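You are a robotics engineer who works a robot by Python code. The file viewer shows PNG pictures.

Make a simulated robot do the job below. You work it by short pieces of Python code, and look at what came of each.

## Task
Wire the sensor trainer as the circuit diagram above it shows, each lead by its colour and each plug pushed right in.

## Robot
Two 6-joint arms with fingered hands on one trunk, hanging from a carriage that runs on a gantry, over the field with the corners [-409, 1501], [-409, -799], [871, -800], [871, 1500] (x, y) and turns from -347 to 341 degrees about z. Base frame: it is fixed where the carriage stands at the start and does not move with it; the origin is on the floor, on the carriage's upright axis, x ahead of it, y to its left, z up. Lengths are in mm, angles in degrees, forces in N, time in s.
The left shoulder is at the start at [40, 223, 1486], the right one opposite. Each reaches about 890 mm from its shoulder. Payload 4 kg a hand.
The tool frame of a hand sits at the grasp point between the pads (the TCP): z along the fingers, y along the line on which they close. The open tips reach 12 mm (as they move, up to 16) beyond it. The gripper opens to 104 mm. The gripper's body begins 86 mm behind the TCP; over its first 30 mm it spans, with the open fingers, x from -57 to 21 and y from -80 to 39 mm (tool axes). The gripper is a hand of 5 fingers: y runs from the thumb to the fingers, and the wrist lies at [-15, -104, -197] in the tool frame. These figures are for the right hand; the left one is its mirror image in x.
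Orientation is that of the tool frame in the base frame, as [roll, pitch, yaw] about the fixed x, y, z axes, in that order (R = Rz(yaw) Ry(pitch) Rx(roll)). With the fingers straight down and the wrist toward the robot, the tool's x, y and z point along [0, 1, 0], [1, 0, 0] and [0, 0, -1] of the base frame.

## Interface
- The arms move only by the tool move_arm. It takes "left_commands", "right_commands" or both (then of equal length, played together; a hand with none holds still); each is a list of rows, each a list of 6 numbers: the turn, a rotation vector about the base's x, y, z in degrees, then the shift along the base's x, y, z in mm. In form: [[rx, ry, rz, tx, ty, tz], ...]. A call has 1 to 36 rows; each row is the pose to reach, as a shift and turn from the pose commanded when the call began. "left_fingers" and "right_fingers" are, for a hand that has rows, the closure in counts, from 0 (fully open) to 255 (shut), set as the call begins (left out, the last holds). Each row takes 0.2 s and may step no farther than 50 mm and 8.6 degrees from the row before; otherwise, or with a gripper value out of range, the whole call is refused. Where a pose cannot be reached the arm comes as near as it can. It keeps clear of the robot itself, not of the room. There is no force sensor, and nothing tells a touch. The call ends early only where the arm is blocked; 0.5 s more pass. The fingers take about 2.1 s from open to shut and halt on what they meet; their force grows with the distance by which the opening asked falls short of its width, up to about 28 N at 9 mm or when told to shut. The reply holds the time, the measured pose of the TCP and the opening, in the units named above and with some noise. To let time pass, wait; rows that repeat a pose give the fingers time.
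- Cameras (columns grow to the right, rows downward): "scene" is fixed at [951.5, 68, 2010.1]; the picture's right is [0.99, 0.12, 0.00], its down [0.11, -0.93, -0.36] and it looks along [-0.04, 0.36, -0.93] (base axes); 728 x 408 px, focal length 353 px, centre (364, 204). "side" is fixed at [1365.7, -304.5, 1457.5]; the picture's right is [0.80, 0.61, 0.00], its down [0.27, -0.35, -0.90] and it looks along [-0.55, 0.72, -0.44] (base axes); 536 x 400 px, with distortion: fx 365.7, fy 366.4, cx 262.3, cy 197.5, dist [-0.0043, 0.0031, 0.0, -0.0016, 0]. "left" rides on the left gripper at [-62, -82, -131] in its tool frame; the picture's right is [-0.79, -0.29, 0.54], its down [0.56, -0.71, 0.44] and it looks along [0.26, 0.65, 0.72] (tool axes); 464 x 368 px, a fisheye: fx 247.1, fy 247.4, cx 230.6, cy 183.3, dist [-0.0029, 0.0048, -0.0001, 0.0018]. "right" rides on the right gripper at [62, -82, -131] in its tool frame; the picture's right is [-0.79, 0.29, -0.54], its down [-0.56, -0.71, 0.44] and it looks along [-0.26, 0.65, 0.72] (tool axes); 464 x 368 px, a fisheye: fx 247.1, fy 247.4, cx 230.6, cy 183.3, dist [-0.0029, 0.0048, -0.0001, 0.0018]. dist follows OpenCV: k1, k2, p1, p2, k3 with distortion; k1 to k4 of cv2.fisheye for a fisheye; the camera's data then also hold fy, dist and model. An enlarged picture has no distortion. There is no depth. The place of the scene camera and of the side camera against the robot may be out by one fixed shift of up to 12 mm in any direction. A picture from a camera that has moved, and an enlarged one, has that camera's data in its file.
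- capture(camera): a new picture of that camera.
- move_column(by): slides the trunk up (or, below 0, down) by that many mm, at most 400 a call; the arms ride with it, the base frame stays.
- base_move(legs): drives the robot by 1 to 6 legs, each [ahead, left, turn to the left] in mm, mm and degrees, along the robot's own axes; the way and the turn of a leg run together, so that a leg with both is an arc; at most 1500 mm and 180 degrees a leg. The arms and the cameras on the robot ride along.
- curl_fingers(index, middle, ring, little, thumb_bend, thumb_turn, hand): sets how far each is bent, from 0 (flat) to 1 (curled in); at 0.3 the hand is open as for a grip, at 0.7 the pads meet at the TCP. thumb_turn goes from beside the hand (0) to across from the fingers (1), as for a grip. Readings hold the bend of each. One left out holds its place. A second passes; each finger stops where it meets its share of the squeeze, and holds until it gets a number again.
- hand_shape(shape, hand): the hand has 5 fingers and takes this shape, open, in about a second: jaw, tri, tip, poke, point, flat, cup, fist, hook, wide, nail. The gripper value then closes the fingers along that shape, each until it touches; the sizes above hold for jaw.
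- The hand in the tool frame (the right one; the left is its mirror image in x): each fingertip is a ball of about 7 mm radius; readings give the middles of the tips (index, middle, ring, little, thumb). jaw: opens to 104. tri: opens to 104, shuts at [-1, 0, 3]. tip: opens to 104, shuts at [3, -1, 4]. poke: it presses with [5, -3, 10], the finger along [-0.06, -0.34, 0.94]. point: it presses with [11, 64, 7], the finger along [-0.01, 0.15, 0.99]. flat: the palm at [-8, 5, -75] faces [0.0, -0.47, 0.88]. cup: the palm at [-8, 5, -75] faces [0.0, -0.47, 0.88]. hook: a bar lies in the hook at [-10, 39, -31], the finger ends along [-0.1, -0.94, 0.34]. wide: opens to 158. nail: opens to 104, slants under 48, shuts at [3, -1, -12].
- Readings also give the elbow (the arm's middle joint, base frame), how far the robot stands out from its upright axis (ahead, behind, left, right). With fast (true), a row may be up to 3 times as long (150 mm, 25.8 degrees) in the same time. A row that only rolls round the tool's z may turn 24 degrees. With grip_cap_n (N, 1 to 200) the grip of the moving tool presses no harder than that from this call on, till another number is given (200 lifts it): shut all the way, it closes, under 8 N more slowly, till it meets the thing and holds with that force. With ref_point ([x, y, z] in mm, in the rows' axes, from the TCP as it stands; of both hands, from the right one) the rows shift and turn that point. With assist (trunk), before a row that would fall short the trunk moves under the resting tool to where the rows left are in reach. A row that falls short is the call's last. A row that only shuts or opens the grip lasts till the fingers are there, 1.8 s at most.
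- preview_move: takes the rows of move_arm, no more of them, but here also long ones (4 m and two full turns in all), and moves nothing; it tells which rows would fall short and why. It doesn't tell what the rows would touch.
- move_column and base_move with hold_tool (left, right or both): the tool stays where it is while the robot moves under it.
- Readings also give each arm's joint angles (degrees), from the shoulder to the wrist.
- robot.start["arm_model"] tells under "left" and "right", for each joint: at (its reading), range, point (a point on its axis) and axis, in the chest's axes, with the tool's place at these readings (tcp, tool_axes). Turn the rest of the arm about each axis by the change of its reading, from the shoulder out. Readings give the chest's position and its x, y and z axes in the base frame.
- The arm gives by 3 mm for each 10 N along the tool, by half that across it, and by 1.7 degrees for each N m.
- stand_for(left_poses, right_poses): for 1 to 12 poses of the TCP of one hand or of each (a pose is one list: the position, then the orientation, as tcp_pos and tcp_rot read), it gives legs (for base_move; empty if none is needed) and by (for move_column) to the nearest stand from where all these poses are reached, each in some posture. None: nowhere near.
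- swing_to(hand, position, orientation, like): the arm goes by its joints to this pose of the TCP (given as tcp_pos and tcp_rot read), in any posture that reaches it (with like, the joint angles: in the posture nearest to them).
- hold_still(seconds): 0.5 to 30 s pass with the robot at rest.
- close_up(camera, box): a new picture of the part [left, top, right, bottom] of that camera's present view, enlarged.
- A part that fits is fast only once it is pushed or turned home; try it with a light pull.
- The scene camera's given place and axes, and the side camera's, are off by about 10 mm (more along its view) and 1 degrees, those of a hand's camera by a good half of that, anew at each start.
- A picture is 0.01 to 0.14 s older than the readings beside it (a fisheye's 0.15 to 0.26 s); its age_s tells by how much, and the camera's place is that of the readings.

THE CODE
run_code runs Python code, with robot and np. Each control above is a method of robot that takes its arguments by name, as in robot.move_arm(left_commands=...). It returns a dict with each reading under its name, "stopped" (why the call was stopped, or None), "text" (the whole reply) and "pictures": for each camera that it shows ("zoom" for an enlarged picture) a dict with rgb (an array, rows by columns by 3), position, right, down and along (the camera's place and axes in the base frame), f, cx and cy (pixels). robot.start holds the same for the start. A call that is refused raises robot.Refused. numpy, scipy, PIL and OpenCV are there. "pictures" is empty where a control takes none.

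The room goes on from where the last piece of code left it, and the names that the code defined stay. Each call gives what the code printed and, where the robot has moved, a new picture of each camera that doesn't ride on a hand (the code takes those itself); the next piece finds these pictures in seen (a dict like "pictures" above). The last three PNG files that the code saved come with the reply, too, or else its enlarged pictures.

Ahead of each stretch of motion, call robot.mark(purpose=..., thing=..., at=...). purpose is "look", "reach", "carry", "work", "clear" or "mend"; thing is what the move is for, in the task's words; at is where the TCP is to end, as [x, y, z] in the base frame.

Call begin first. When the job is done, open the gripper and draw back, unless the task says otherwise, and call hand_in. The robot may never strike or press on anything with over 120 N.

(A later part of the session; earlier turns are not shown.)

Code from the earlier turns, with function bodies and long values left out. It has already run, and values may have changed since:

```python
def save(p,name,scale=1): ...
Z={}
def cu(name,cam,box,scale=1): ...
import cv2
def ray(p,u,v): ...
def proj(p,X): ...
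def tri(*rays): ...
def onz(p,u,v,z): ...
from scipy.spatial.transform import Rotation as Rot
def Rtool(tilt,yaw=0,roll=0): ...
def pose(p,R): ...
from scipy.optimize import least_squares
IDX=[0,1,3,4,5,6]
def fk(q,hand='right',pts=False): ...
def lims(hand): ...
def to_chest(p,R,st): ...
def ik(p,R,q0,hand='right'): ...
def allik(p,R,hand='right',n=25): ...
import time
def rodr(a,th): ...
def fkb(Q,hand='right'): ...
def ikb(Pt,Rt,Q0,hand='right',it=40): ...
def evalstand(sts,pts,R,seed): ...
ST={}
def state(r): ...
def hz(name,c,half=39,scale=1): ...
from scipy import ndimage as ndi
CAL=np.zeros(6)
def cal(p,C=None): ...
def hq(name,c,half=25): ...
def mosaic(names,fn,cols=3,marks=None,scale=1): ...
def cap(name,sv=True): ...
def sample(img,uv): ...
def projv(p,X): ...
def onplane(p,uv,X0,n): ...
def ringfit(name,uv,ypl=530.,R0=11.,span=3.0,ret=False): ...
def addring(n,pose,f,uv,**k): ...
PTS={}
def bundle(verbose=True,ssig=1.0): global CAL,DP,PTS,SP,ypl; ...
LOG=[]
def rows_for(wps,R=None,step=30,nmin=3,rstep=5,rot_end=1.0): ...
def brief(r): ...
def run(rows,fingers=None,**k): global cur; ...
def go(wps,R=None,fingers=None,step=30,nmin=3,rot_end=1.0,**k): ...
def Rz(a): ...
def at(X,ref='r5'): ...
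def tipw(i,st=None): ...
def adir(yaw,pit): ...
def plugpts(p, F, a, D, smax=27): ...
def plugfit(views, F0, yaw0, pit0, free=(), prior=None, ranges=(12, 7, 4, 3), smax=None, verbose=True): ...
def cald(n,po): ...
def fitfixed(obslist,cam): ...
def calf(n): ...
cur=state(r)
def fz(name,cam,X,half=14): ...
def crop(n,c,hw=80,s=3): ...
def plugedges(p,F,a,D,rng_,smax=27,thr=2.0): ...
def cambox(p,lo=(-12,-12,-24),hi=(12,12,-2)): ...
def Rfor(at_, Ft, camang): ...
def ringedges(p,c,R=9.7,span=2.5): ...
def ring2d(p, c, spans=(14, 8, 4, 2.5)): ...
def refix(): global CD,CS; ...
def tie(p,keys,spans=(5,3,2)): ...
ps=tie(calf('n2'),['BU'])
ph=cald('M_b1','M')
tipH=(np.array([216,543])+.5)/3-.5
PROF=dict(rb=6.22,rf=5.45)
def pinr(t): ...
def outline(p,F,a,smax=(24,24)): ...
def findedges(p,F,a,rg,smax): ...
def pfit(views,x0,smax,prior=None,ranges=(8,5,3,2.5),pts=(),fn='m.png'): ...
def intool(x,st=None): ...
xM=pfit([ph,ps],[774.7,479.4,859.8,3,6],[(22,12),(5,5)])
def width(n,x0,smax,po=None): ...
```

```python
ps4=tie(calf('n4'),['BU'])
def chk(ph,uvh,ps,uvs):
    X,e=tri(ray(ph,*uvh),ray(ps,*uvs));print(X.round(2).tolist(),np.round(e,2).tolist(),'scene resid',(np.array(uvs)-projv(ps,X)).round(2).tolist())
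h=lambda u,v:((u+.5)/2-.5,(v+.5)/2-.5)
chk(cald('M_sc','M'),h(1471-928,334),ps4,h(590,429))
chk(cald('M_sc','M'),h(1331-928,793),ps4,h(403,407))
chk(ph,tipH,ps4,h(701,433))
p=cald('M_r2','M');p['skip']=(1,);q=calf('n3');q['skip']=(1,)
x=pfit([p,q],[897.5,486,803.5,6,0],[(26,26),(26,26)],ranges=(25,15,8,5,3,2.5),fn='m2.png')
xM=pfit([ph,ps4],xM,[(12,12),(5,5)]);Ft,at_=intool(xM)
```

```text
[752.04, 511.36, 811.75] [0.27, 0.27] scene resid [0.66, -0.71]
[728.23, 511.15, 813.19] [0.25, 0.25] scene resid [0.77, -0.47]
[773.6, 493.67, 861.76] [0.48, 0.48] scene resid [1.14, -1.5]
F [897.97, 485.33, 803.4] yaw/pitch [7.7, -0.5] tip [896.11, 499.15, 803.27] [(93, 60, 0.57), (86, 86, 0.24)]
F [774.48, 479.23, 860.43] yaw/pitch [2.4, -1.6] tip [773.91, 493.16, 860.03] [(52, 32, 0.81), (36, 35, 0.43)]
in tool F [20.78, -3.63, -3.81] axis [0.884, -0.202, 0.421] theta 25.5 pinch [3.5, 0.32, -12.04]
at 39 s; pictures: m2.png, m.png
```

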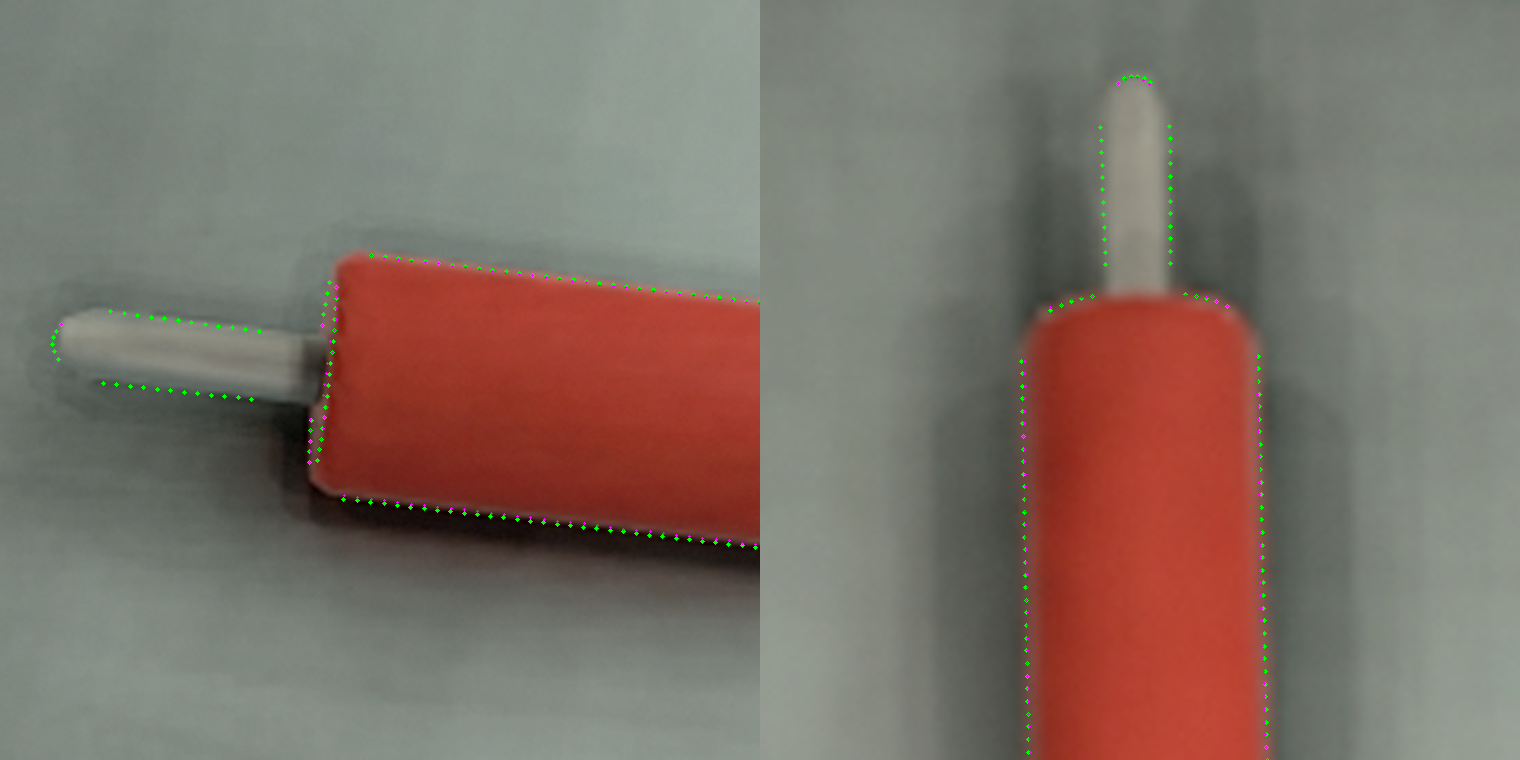

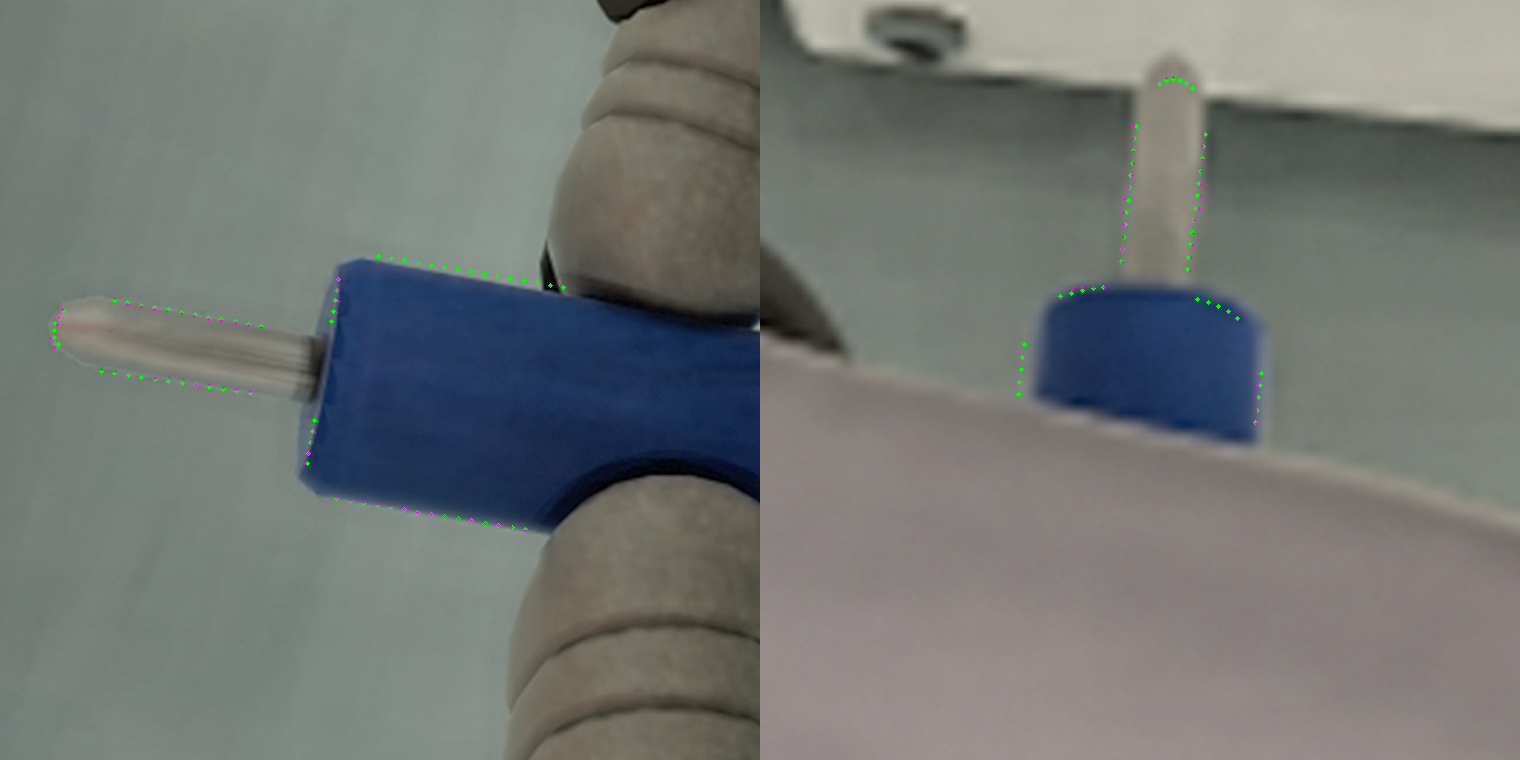

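```python
p9=cald('r9','M')
for uv in [(17,152),(100,60),(200,0)]: print('band top',onplane(p9,np.array(uv)/2,PTS['BU'],np.array([0,1.,0])))
tip=np.array([773.7,493.5,860.9]);a=adir(3.4,4.8)
Ft,at_=intool(np.r_[tip-13.95*a,3.4,4.8])
R2=Rfor(at_,Ft,16);print(Rot.from_matrix(R2).as_euler('xyz',degrees=True),'cam at home',PTS['BU']+R2@(np.array([66.1,-78.9,-132.3])-Ft))
T=PTS['BU']-[0,13.95+3.5,0]-R2@Ft
r=go([T],R2,step=6,nmin=4)
print('aim',T,'rot err',Rot.from_matrix(cur['R']@R2.T).as_rotvec(degrees=True).round(2).tolist())
time.sleep(0.4)
cap('r10');hq('N_b1',(205,232),34);save(Z['N_b1'],'m.png',2)
fz('n4','scene',PTS['BU']-[0,8,0],14);c=projv(calf('n4'),PTS['BU']-[0,8,0]);im,o=crop('n4',c,100,5);print(o);mosaic([im],'m3.png',cols=1)
print('predicted tip',cur['p']+cur['R']@(Ft+13.95*at_),PTS['BU'])
```

```text
band top [745.1 512.9 993.1]
band top [755.5 512.9 993.8]
band top [770.6 512.9 992.4]
in tool F [20.9, -3.52, -3.03] axis [0.917, -0.241, 0.319] theta 19.2 pinch [3.5, 1.05, -9.08]
[-167.8  -15.9   72.4] cam at home [ 733.4  531.3 1007.7]
t 40.0 p [775.8 475.7 850.5] rot [-168.1, -16.0, 72.6] w 7.7 tips [  7.1   9.8 -12.4] [  0.5 -14.  -13.8] q [ 20.  12.   0.  69. -18. -88. 122.] chest z 1361.4 stopped None
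  ! right joints allow a turn about the tool's z of: [60.0, -270.0]
aim [773.1 476.4 849.2] rot err [0.03, -0.32, 0.14]
[264 104]
predicted tip [778.8 508.7 859.8] [776.2 512.9 858.4]
at 40 s; pictures: scene, side, r10.png, m.png, m3.png
```

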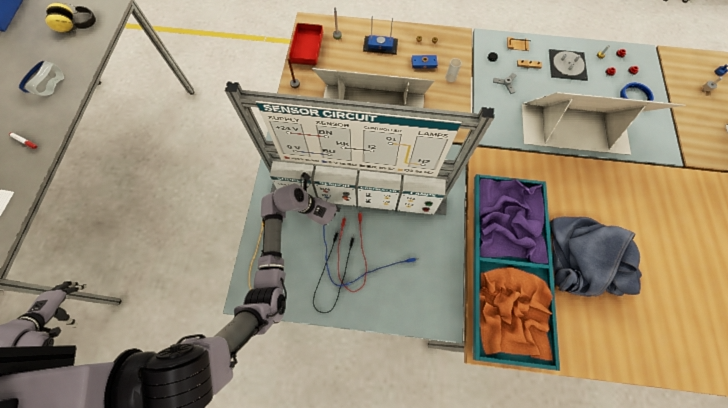

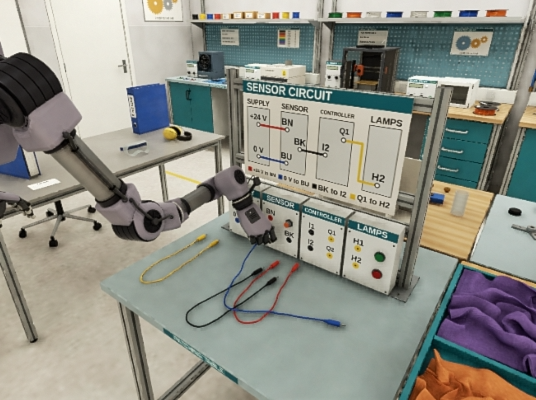

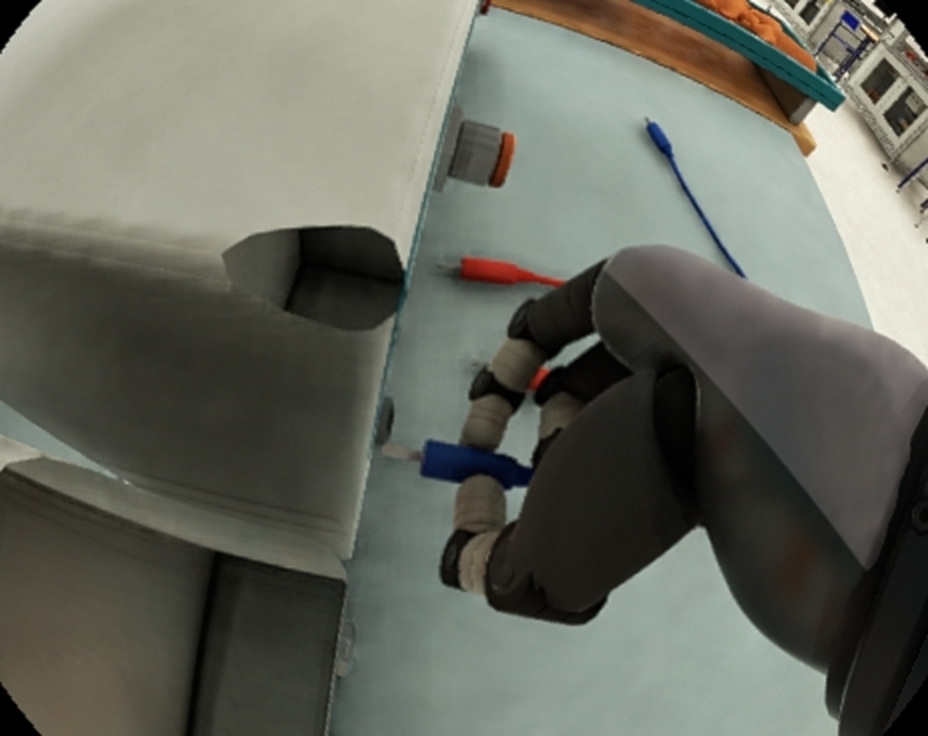

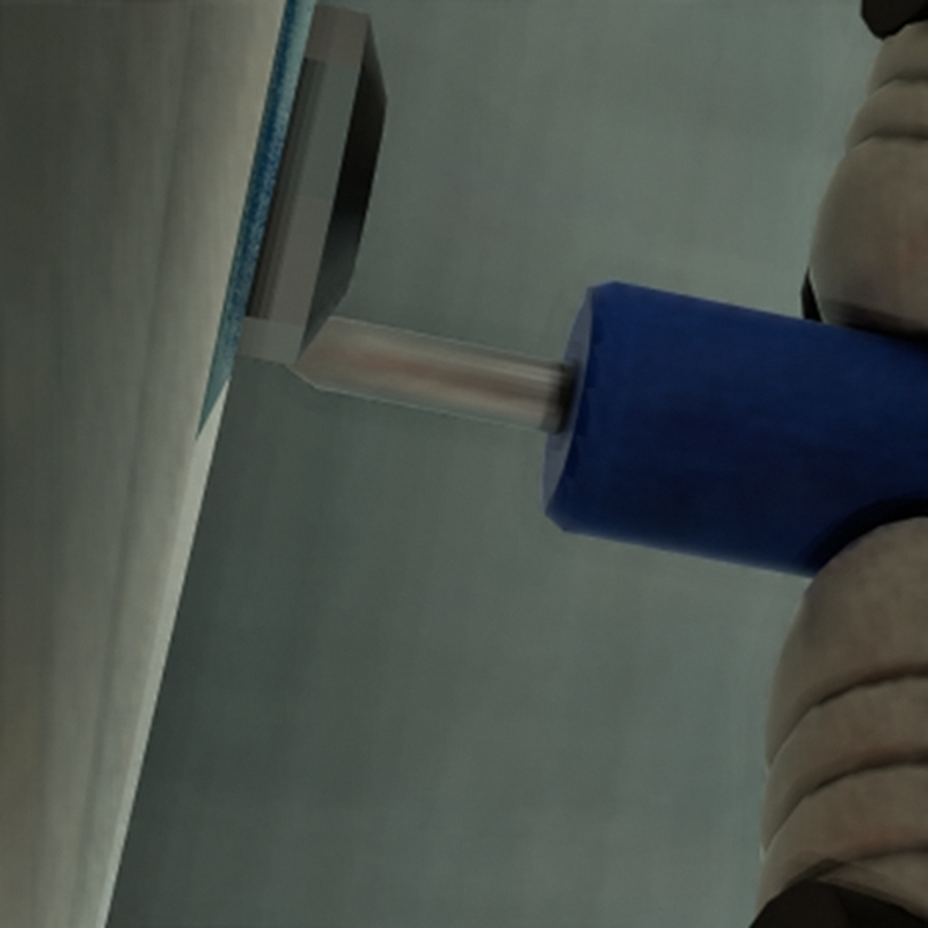

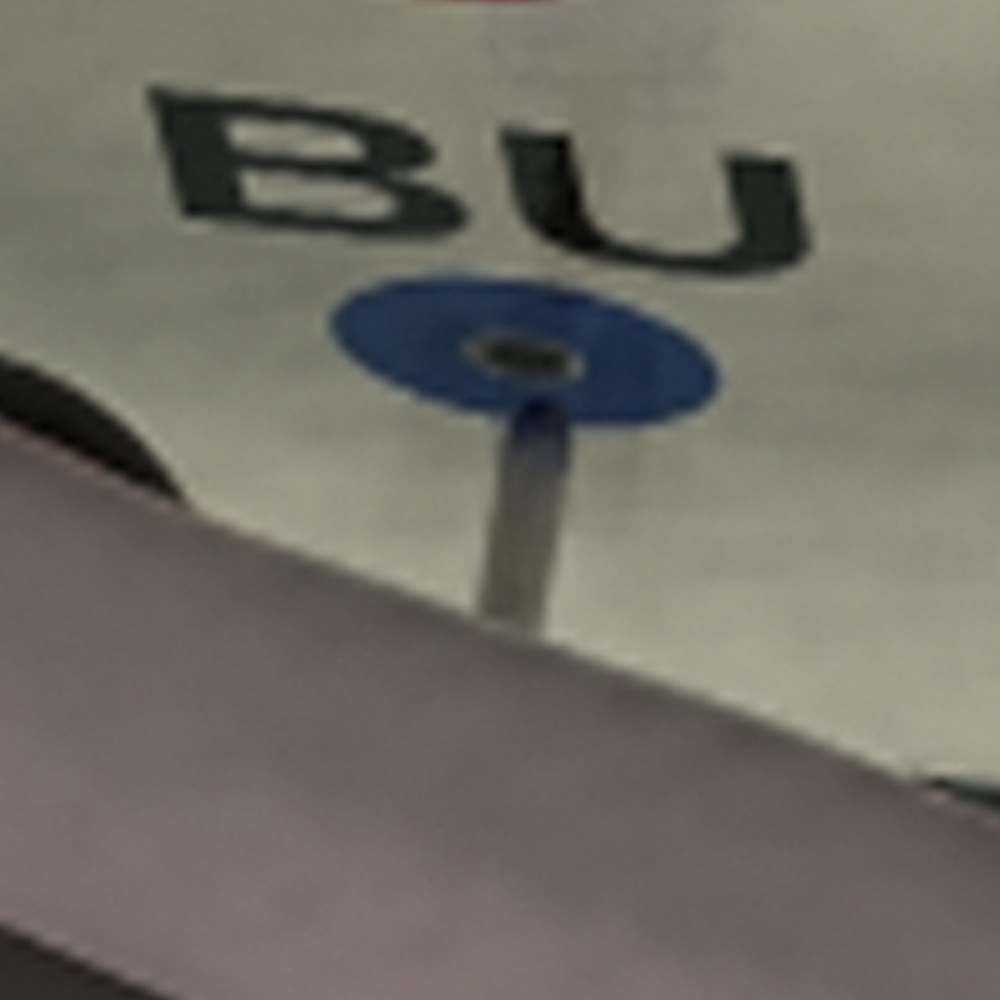

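```python
def history(start=0):
    p=ST['r4']['p'].copy();R=ST['r4']['R'].copy();qprev=ST['r4']['q']
    for i,(rows,st) in enumerate(LOG):
        w=np.array(rows[-1],float);p=p+w[3:];R=Rot.from_rotvec(w[:3],degrees=True).as_matrix()@R
        if i>=start: print(i,'cmd',w[3:],'err',st['p']-p,'roterr',Rot.from_matrix(st['R']@R.T).as_rotvec(degrees=True).round(2).tolist(),'dq',(st['q']-qprev)[IDX])
        qprev=st['q']
    return p,R
history()
pN=cal(Z['N_b1']);pN['skip']=(2,)
F0=cur['p']+cur['R']@Ft;a0=cur['R']@at_
x0=np.r_[F0,np.degrees(np.arctan2(-a0[0],a0[1])),np.degrees(np.arcsin(a0[2]))]
d0=np.linalg.norm(F0-pN['position'])
xN=pfit([pN],x0,[(12,12)],prior=lambda x:[(np.linalg.norm(x[:3]-pN['position'])-d0)/0.02],ranges=(3,2.5));intool(xN)
pM=cal(Z['M_b1']);F0=ST['M_b1']['p']+ST['M_b1']['R']@Ft
x=pfit([pM],np.r_[F0,3.4,4.8],[(12,12)],prior=lambda x:[(np.linalg.norm(x[:3]-pM['position'])-d0)/0.02],ranges=(3,2.5),fn='m2.png');intool(x,ST['M_b1'])
print(pN['position'],Z['N_b1']['position'],cur['p']+cur['R']@[62,-82,-131])
```

```text
0 cmd [ 39.  -19.1 -58.1] err [-0.3  2.5 -0.8] roterr [-0.19, 0.08, -0.44] dq [  1.2  -5.6 -14.   -5.3  15.3  -4. ]
1 cmd [  0.5  -1.9 -34.5] err [1.6 1.9 2.9] roterr [-0.16, -0.68, 0.13] dq [ 4.5 -5.8 -7.5 -5.4  4.9 -3.2]
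2 cmd [0. 0. 3.] err [-0.4  1.6  1.7] roterr [-0.24, -0.14, 0.15] dq [-0.5  0.6  0.8  0.9 -0.2  0.2]
3 cmd [0. 0. 0.] err [0.4 2.4 2.3] roterr [-0.17, -0.25, 0.1] dq [ 0.   0.   0.   0.  -0.1  0. ]
4 cmd [-6.  4. 35.] err [-0.9  1.7 -0.3] roterr [-0.28, -0.31, 0.05] dq [-4.6  5.4  8.1  3.9 -5.3  2.9]
5 cmd [ 13.   -0.9 -28. ] err [-0.7  1.   1. ] roterr [-0.31, 0.0, -0.02] dq [  2.3  -0.1  -7.3   5.3   9.1 -17. ]
6 cmd [ -2.9   0.3 -25.1] err [-0.4 -0.6  3.2] roterr [0.05, -0.2, 0.0] dq [ 5.5 -4.9 -5.  -2.5 -0.9 -6.6]
7 cmd [-0.6  3.4  0. ] err [1.  0.1 4.1] roterr [-0.15, -0.2, 0.2] dq [ 0.8 -0.2 -0.3  0.2 -0.3 -0.8]
8 cmd [0. 0. 0.] err [0.5 0.1 3.7] roterr [-0.15, -0.2, 0.2] dq [ 0.2 -0.1 -0.2  0.   0.  -0.1]
9 cmd [ 0.  0. 40.] err [-0.6  0.6  0.7] roterr [-0.05, -0.29, 0.17] dq [-6.8  7.3  9.2  4.8 -4.3  5.2]
10 cmd [-261.2  144.5   17.4] err [-0.8  1.5 -0.1] roterr [-0.26, -0.04, 0.0] dq [ 42.4 -38.7  -9.3 -25.8 -30.3 -11.9]
11 cmd [ 0.3 15.1  0.4] err [1.9 0.8 1.2] roterr [-0.22, -0.34, 0.15] dq [ 6.5  0.3 -7.3  2.4 -4.  -0.4]
F [778.66, 494.64, 859.77] yaw/pitch [-1.1, -5.9] tip [778.92, 508.52, 858.34] [(16, 11, 0.65)]
in tool F [20.76, -3.63, -3.01] axis [0.889, -0.199, 0.412] theta 24.8 pinch [3.5, 0.23, -10.99]
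F [774.51, 479.43, 860.79] yaw/pitch [2.9, 3.8] tip [773.8, 493.33, 861.7] [(65, 60, 0.38)]
in tool F [21.1, -3.71, -4.06] axis [0.914, -0.23, 0.335] theta 20.1 pinch [3.5, 0.72, -10.51]
[ 733.7  510.8 1008.5] [ 729.4  508.2 1006.7] [ 730.9  510.3 1007.1]
at 40 s; pictures: m.png, m2.png
```

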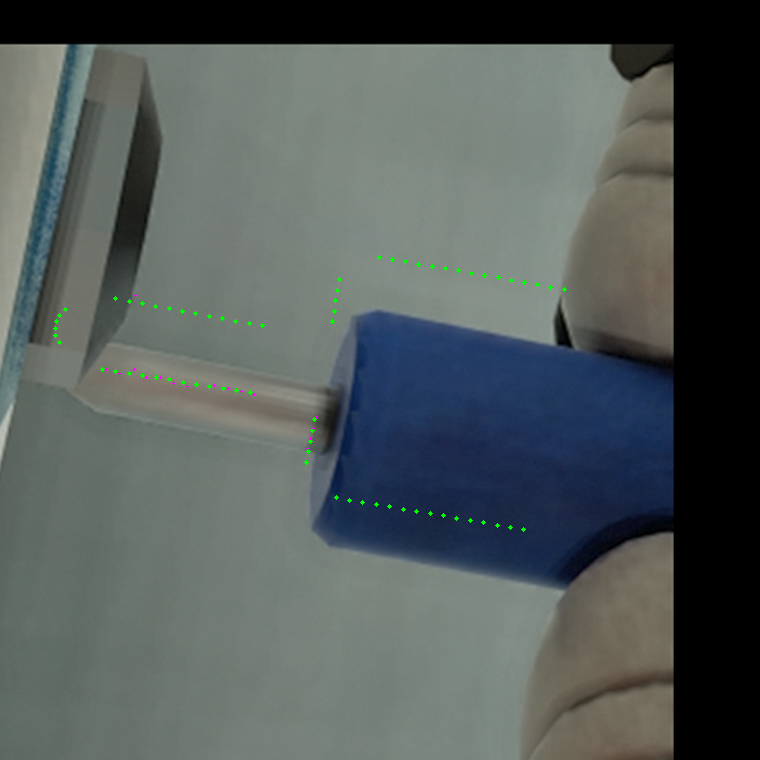

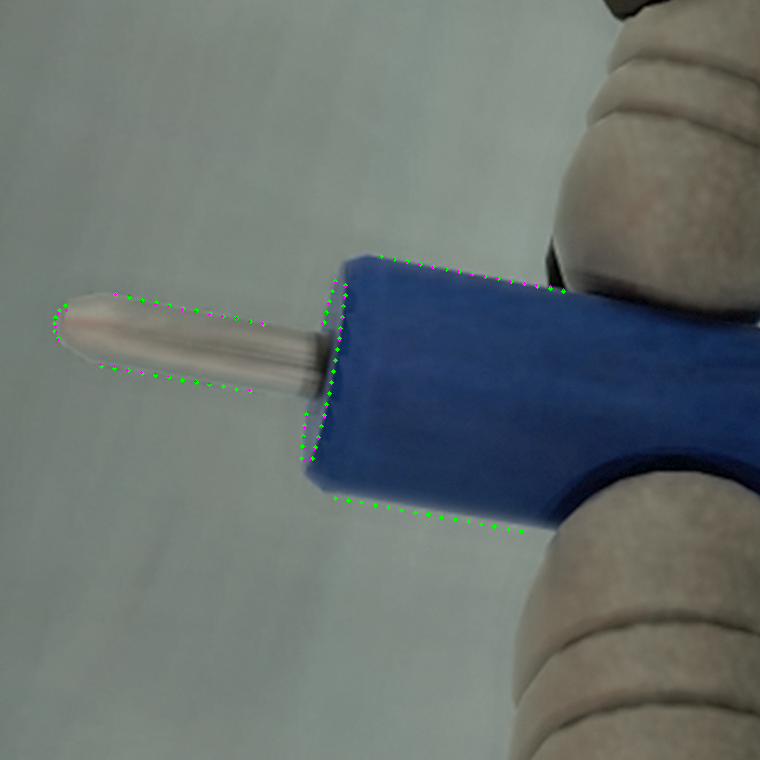

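```python
def camtool(n):
    p=Z[n];st=ST[n];A=np.array([p['right'],p['down'],p['along']]).T
    return st['R'].T@(p['position']-st['p']),st['R'].T@A
c0,A0=camtool('ti0')
for n in ['ti0','far0','r3','A_I','r4','B_I','r5','C_b1','r6','D_b1','D_H2','E_b1','F_b1','G_b1','H_b1','n4','r8','I_b1','I_m','J_b1','K_b1','L_b1','r9','M_BU','M_b1','M_sc','r10','N_b1']:
    if Z[n]['position'][2]>1400: continue
    c,A=camtool(n);print(n,c,Rot.from_matrix(A@A0.T).as_rotvec(degrees=True).round(2).tolist())
for i in range(3):
    p=robot.capture(camera='right')['pictures']['right'];print(p['position'],(p['along']*100).round(2).tolist())
```

```text
ti0 [  60.7  -83.2 -133.3] [0.0, -0.0, 0.0]
far0 [  60.7  -83.2 -133.3] [0.0, -0.0, 0.0]
r3 [  62.6  -81.9 -132.8] [-0.13, -0.12, -0.06]
A_I [  62.6  -81.9 -132.8] [-0.13, -0.12, -0.06]
r4 [  61.7  -82.1 -131.4] [-0.07, -0.09, -0.09]
B_I [  61.7  -82.1 -131.4] [-0.07, -0.09, -0.09]
r5 [  59.9  -81.1 -132.9] [0.11, 0.15, -0.19]
C_b1 [  59.9  -81.1 -132.9] [0.11, 0.15, -0.19]
r6 [  61.1  -82.  -132.1] [0.17, 0.04, 0.01]
D_b1 [  61.1  -82.  -132.1] [0.17, 0.04, 0.01]
D_H2 [  61.1  -82.  -132.1] [0.17, 0.04, 0.01]
E_b1 [  61.8  -81.  -132.2] [0.04, 0.08, -0.08]
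F_b1 [  61.3  -82.6 -132.6] [0.12, 0.1, -0.0]
G_b1 [  61.3  -82.  -133.7] [0.11, -0.04, -0.03]
H_b1 [  61.1  -82.  -133.7] [0.13, -0.05, -0.05]
r8 [  61.6  -80.8 -131.5] [0.17, -0.04, -0.18]
I_b1 [  60.2  -81.4 -132.1] [0.14, 0.05, -0.08]
I_m [  60.2  -81.4 -132.1] [0.14, 0.05, -0.08]
J_b1 [  61.6  -80.8 -131.5] [0.17, -0.04, -0.18]
K_b1 [  62.1  -83.3 -131.4] [0.09, 0.03, 0.02]
L_b1 [  61.2  -80.6 -133.3] [0.15, -0.01, 0.06]
r9 [  61.5  -81.3 -132.6] [-0.06, 0.03, -0.12]
M_BU [  61.5  -81.3 -132.6] [-0.06, 0.03, -0.12]
M_b1 [  61.5  -81.3 -132.6] [-0.06, 0.03, -0.12]
M_sc [  61.5  -81.3 -132.6] [-0.06, 0.03, -0.12]
r10 [  59.5  -82.8 -131.2] [0.2, 0.04, 0.07]
N_b1 [  59.5  -82.8 -131.2] [0.2, 0.04, 0.07]
[ 729.4  508.2 1006.7] [45.56, -16.03, -87.57]
[ 729.4  508.2 1006.7] [45.56, -16.03, -87.57]
[ 729.4  508.2 1006.7] [45.56, -16.03, -87.57]
at 40 s; pictures: none, as the robot has not moved
```

```python
hq('N_sc',(193,210),25);hq('N_r2',(240,135),28);hq('N_s2',(172,322),25);hq('N_se',(240,78),28)
im=cv2.resize(np.ascontiguousarray(Z['r9']['rgb'][137:197,68:128]),None,fx=464/60,fy=464/60,interpolation=cv2.INTER_CUBIC)[:464,:464]
im2=cv2.resize(np.ascontiguousarray(Z['r9']['rgb'][227:287,31:91]),None,fx=464/60,fy=464/60,interpolation=cv2.INTER_CUBIC)[:464,:464]
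mosaic(['N_sc','N_r2','N_s2','N_se',im,im2],'m.png')
for k,o in {'sensTL':[('sc2',439,129),('sd1',234,130)],'supTR':[('sc2',394.5,125),('sd1',199,119)]}.items():
    print(k,tri(*[ray(calf(n),u,v) for n,u,v in o]))
```

```text
sensTL (array([751.9, 513. , 957.8]), [0.06862481554541003, 0.0686248155450831])
supTR (array([728.1, 512.5, 957.9]), [0.06478236071465461, 0.06478236071461511])
at 40 s; pictures: m.png
```

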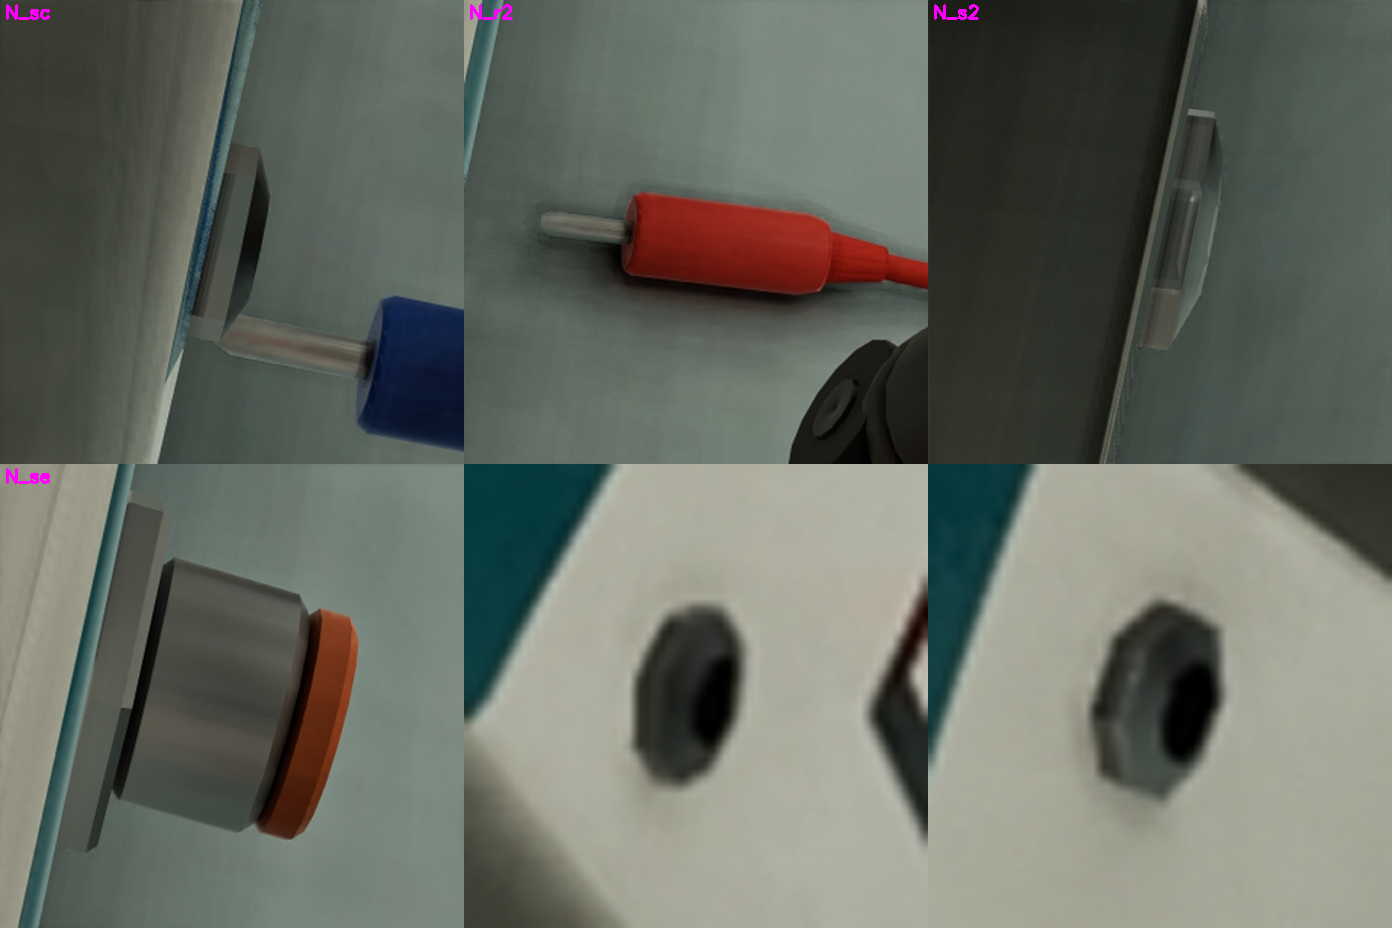

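```python
Y=np.array([0,1.,0])
S1=onplane(p9,(99.9,167.5),np.array([0,511.2,0]),Y);S2=onplane(p9,(64.6,258.6),np.array([0,511.3,0]),Y);print(S1,S2)
for n,po in [('N_r2',None)]:
    p=cal(Z[n]);p['skip']=(1,)
    xr=pfit([p],np.r_[onz(p,166,232,803.4),7.7,0],[(26,26)],prior=lambda x:[(x[2]-803.4)/0.02,x[4]/0.05],fn='t.png');uvR=projv(p,xr[:3])
p=cald('M_r2','M');p['skip']=(1,)
xr0=pfit([p],[897.97,485.33,803.4,7.7,0],[(26,26)],prior=lambda x:[(x[2]-803.4)/0.02,x[4]/0.05],fn='t.png')
def pnp(L,st=0.8,sr=0.12):
    def f(d): return np.r_[np.ravel([(projv(cal(Z[n],CAL+d),X)-uv)/s for n,X,uv,s in L]),d[:3]/st,d[3:]/np.radians(sr)]
    s=least_squares(f,np.zeros(6),x_scale='jac');print('pnp',s.x[:3].round(2).tolist(),np.degrees(s.x[3:]).round(2).tolist(),'res',s.fun.round(1).tolist());return s.x
for A_,B_ in [(S1,S2),(np.array([751.9,511.2,957.8]),np.array([728.1,511.3,957.9]))]:
    DP['N']=pnp([('N_sc',A_,(256,232),4),('N_s2',B_,(288,218),5),('N_r2',xr0[:3],uvR,0.7)])
    pN=cald('N_b1','N');ps=tie(calf('n4'),['BU']);print('cam',pN['position'])
    chk(pN,h(286,357),ps,np.array([264,104])+np.array([542,400])/5)
print(PTS['BU'])
```

```text
[751.7 511.2 958.6] [728.2 511.3 958.3]
F [896.48, 482.81, 803.4] yaw/pitch [7.2, -0.0] tip [894.72, 496.65, 803.4] [(93, 67, 0.59)]
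F [898.08, 485.35, 803.4] yaw/pitch [8.0, -0.0] tip [896.13, 499.16, 803.4] [(92, 82, 0.66)]
pnp [-2.06, -0.84, -0.02] [0.21, -0.05, 0.04] res [0.7, 0.8, -1.2, -0.6, -0.1, -0.4, -2.6, -1.0, -0.0, 1.7, -0.4, 0.3]
cam [ 734.2  512.9 1008.3]
[777.23, 510.07, 858.9] [0.38, 0.38] scene resid [1.08, -0.94]
pnp [-2.12, -0.72, 0.08] [0.24, -0.04, 0.04] res [0.6, 1.0, -1.1, -0.7, -0.0, -0.4, -2.7, -0.9, 0.1, 2.0, -0.3, 0.3]
cam [ 734.1  513.  1008.2]
[777.22, 510.08, 858.86] [0.39, 0.39] scene resid [1.1, -0.96]
[776.2 512.9 858.4]
at 40 s; pictures: t.png
```

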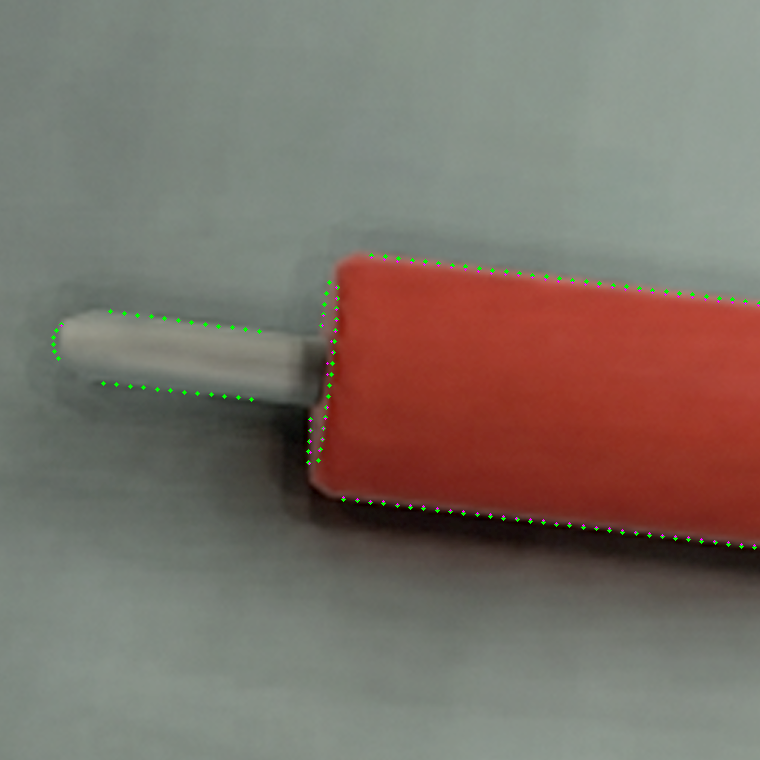

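```python
robot.mark(purpose="work",thing="blue lead's first plug, pushed into socket BU",at=[775,494,850])
r=run([[0,0,0,-0.9,0.5,-0.4],[0,0,0,-1.2,1.5,-0.6],[0,0,0,-1.2,3.5,-0.6],[0,0,0,-1.2,5.5,-0.6],[0,0,0,-1.2,7.5,-0.6]])
time.sleep(0.4)
def scn(k,dy=-6,name='n4',fn='m3.png'):
    fz(name,'scene',PTS[k]+[0,dy,0],14);p=tie(calf(name),[k]) if False else calf(name);c=projv(p,PTS[k]+[0,dy,0]);im,o=crop(name,c,100,5);print('crop origin',o);mosaic([im],fn,cols=1);return o
o=scn('BU');cap('r10');
```

```text
t 41.7 p [772.  482.3 848.8] rot [-168.1, -16.0, 72.6] w 7.8 tips [  7.1   9.8 -12.4] [ -0.1 -14.3 -14.2] q [ 21.  12.   0.  66. -18. -86. 122.] chest z 1361.4 stopped None
  ! right joints allow a turn about the tool's z of: [70.0, -260.0]
crop origin [264 104]
at 42 s; pictures: scene, side, m3.png, r10.png
```

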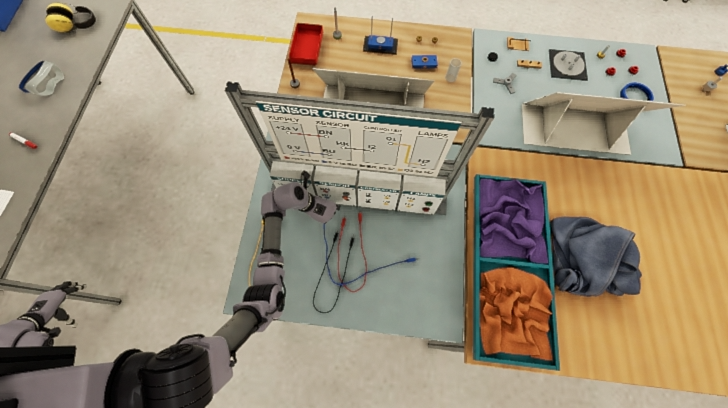

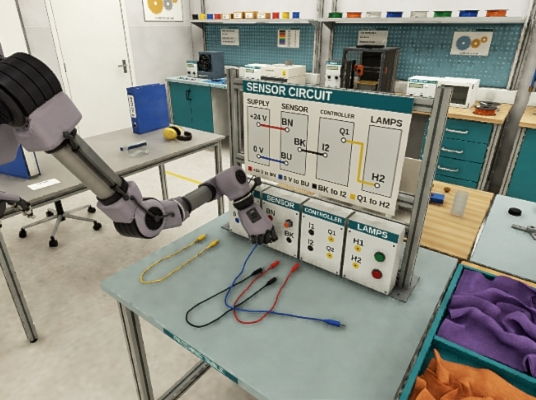

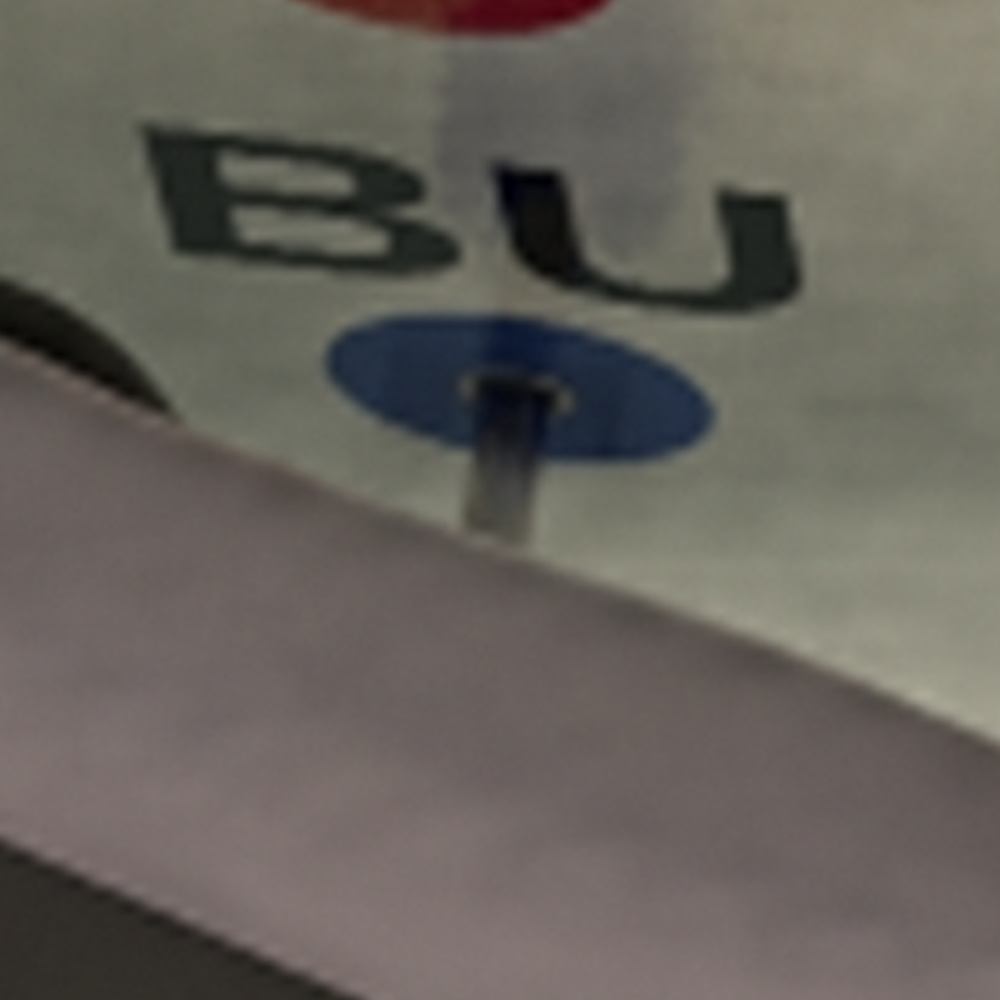

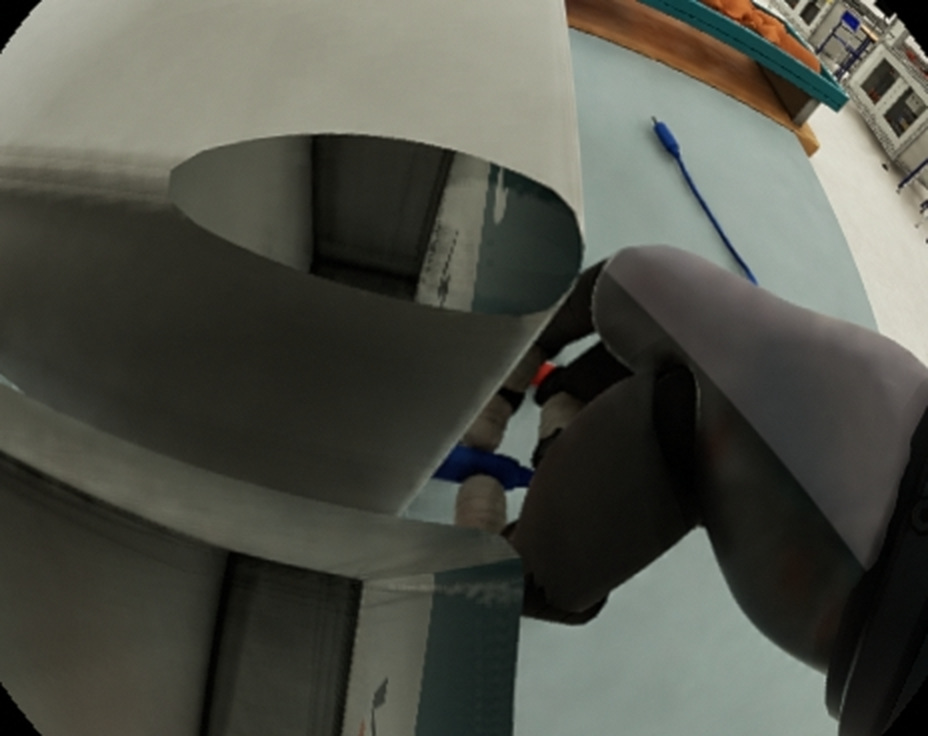

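```python
p0=cur['p'].copy();c0=Z['r10']['position'].copy()
r=run([[0,0,0,0,y,0] for y in (0.5,2.5,5,7.5,9.5,11.5,13)],fingers=255,grip_cap_n=12)
time.sleep(0.4)
o=scn('BU');cap('r11');print(cur['p']-p0,Z['r11']['position']-c0)
fz('n1','side',PTS['BU']-[0,20,0],30);save(Z['n1'],'n1.png',1.5)
```

```text
t 43.4 p [773.8 489.5 848.4] rot [-168.2, -15.9, 72.5] w 6.1 tips [  6.3   6.9 -12.5] [ -1.6 -12.4 -13.7] q [ 24.  12.   0.  63. -19. -86. 122.] chest z 1361.2 stopped None
  ! right joints allow a turn about the tool's z of: [70.0, -220.0]
crop origin [264 104]
[ 1.8  7.2 -0.4] [0.3 9.2 0.7]
at 43 s; pictures: scene, side, m3.png, r11.png, n1.png
```

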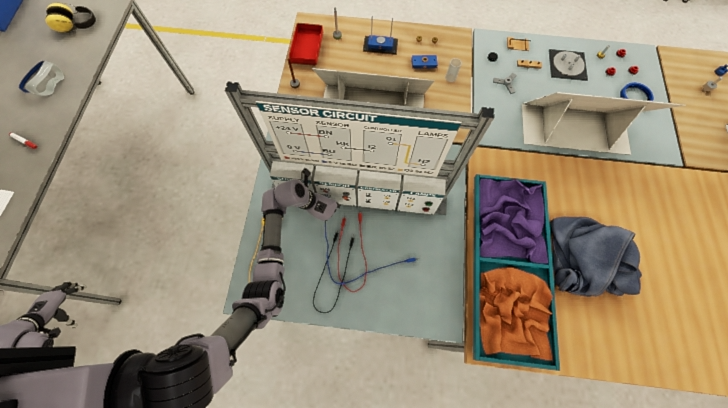

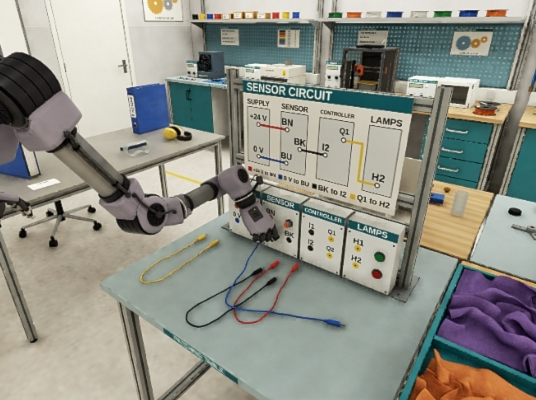

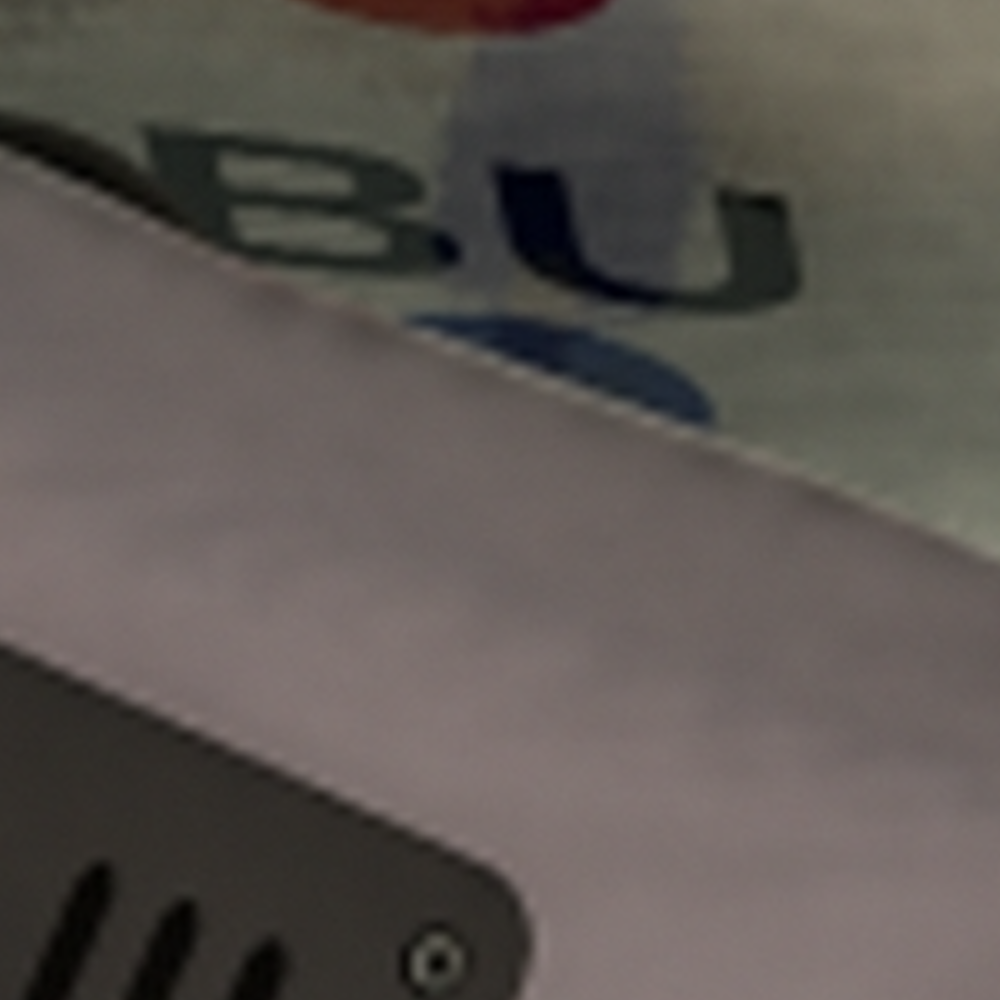

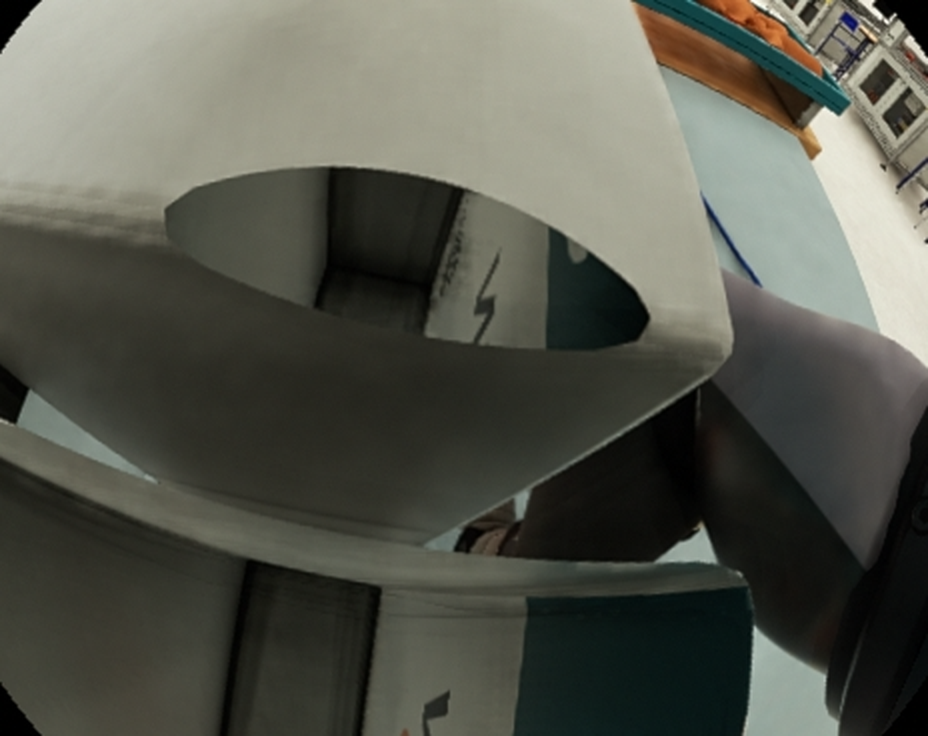

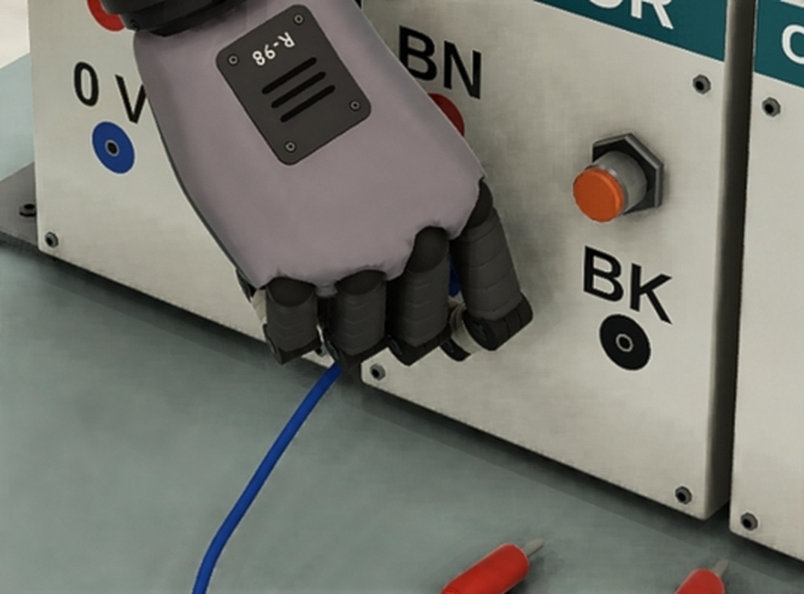

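```python
fz('n1','side',np.array([735,515,1005.]),18);save(Z['n1'],'n1.png',1.6)
fz('n2','side',PTS['BU']-[0,10,0],16);save(Z['n2'],'n2.png',1.6);print(projv(calf('n2'),PTS['BU'])*1.6,[projv(calf('n2'),PTS['BU']+[6.2*np.cos(t),0,6.2*np.sin(t)])*1.6 for t in (0,-.8,.8)])
fz('n3','scene',np.array([745,490,930.]),32);save(Z['n3'],'n3.png',1.6)
```

```text
[464.6 290.9] [array([495.8, 302.7]), array([486.1, 322.7]), array([486.5, 275.4])]
at 43 s; pictures: n1.png, n2.png, n3.png
```

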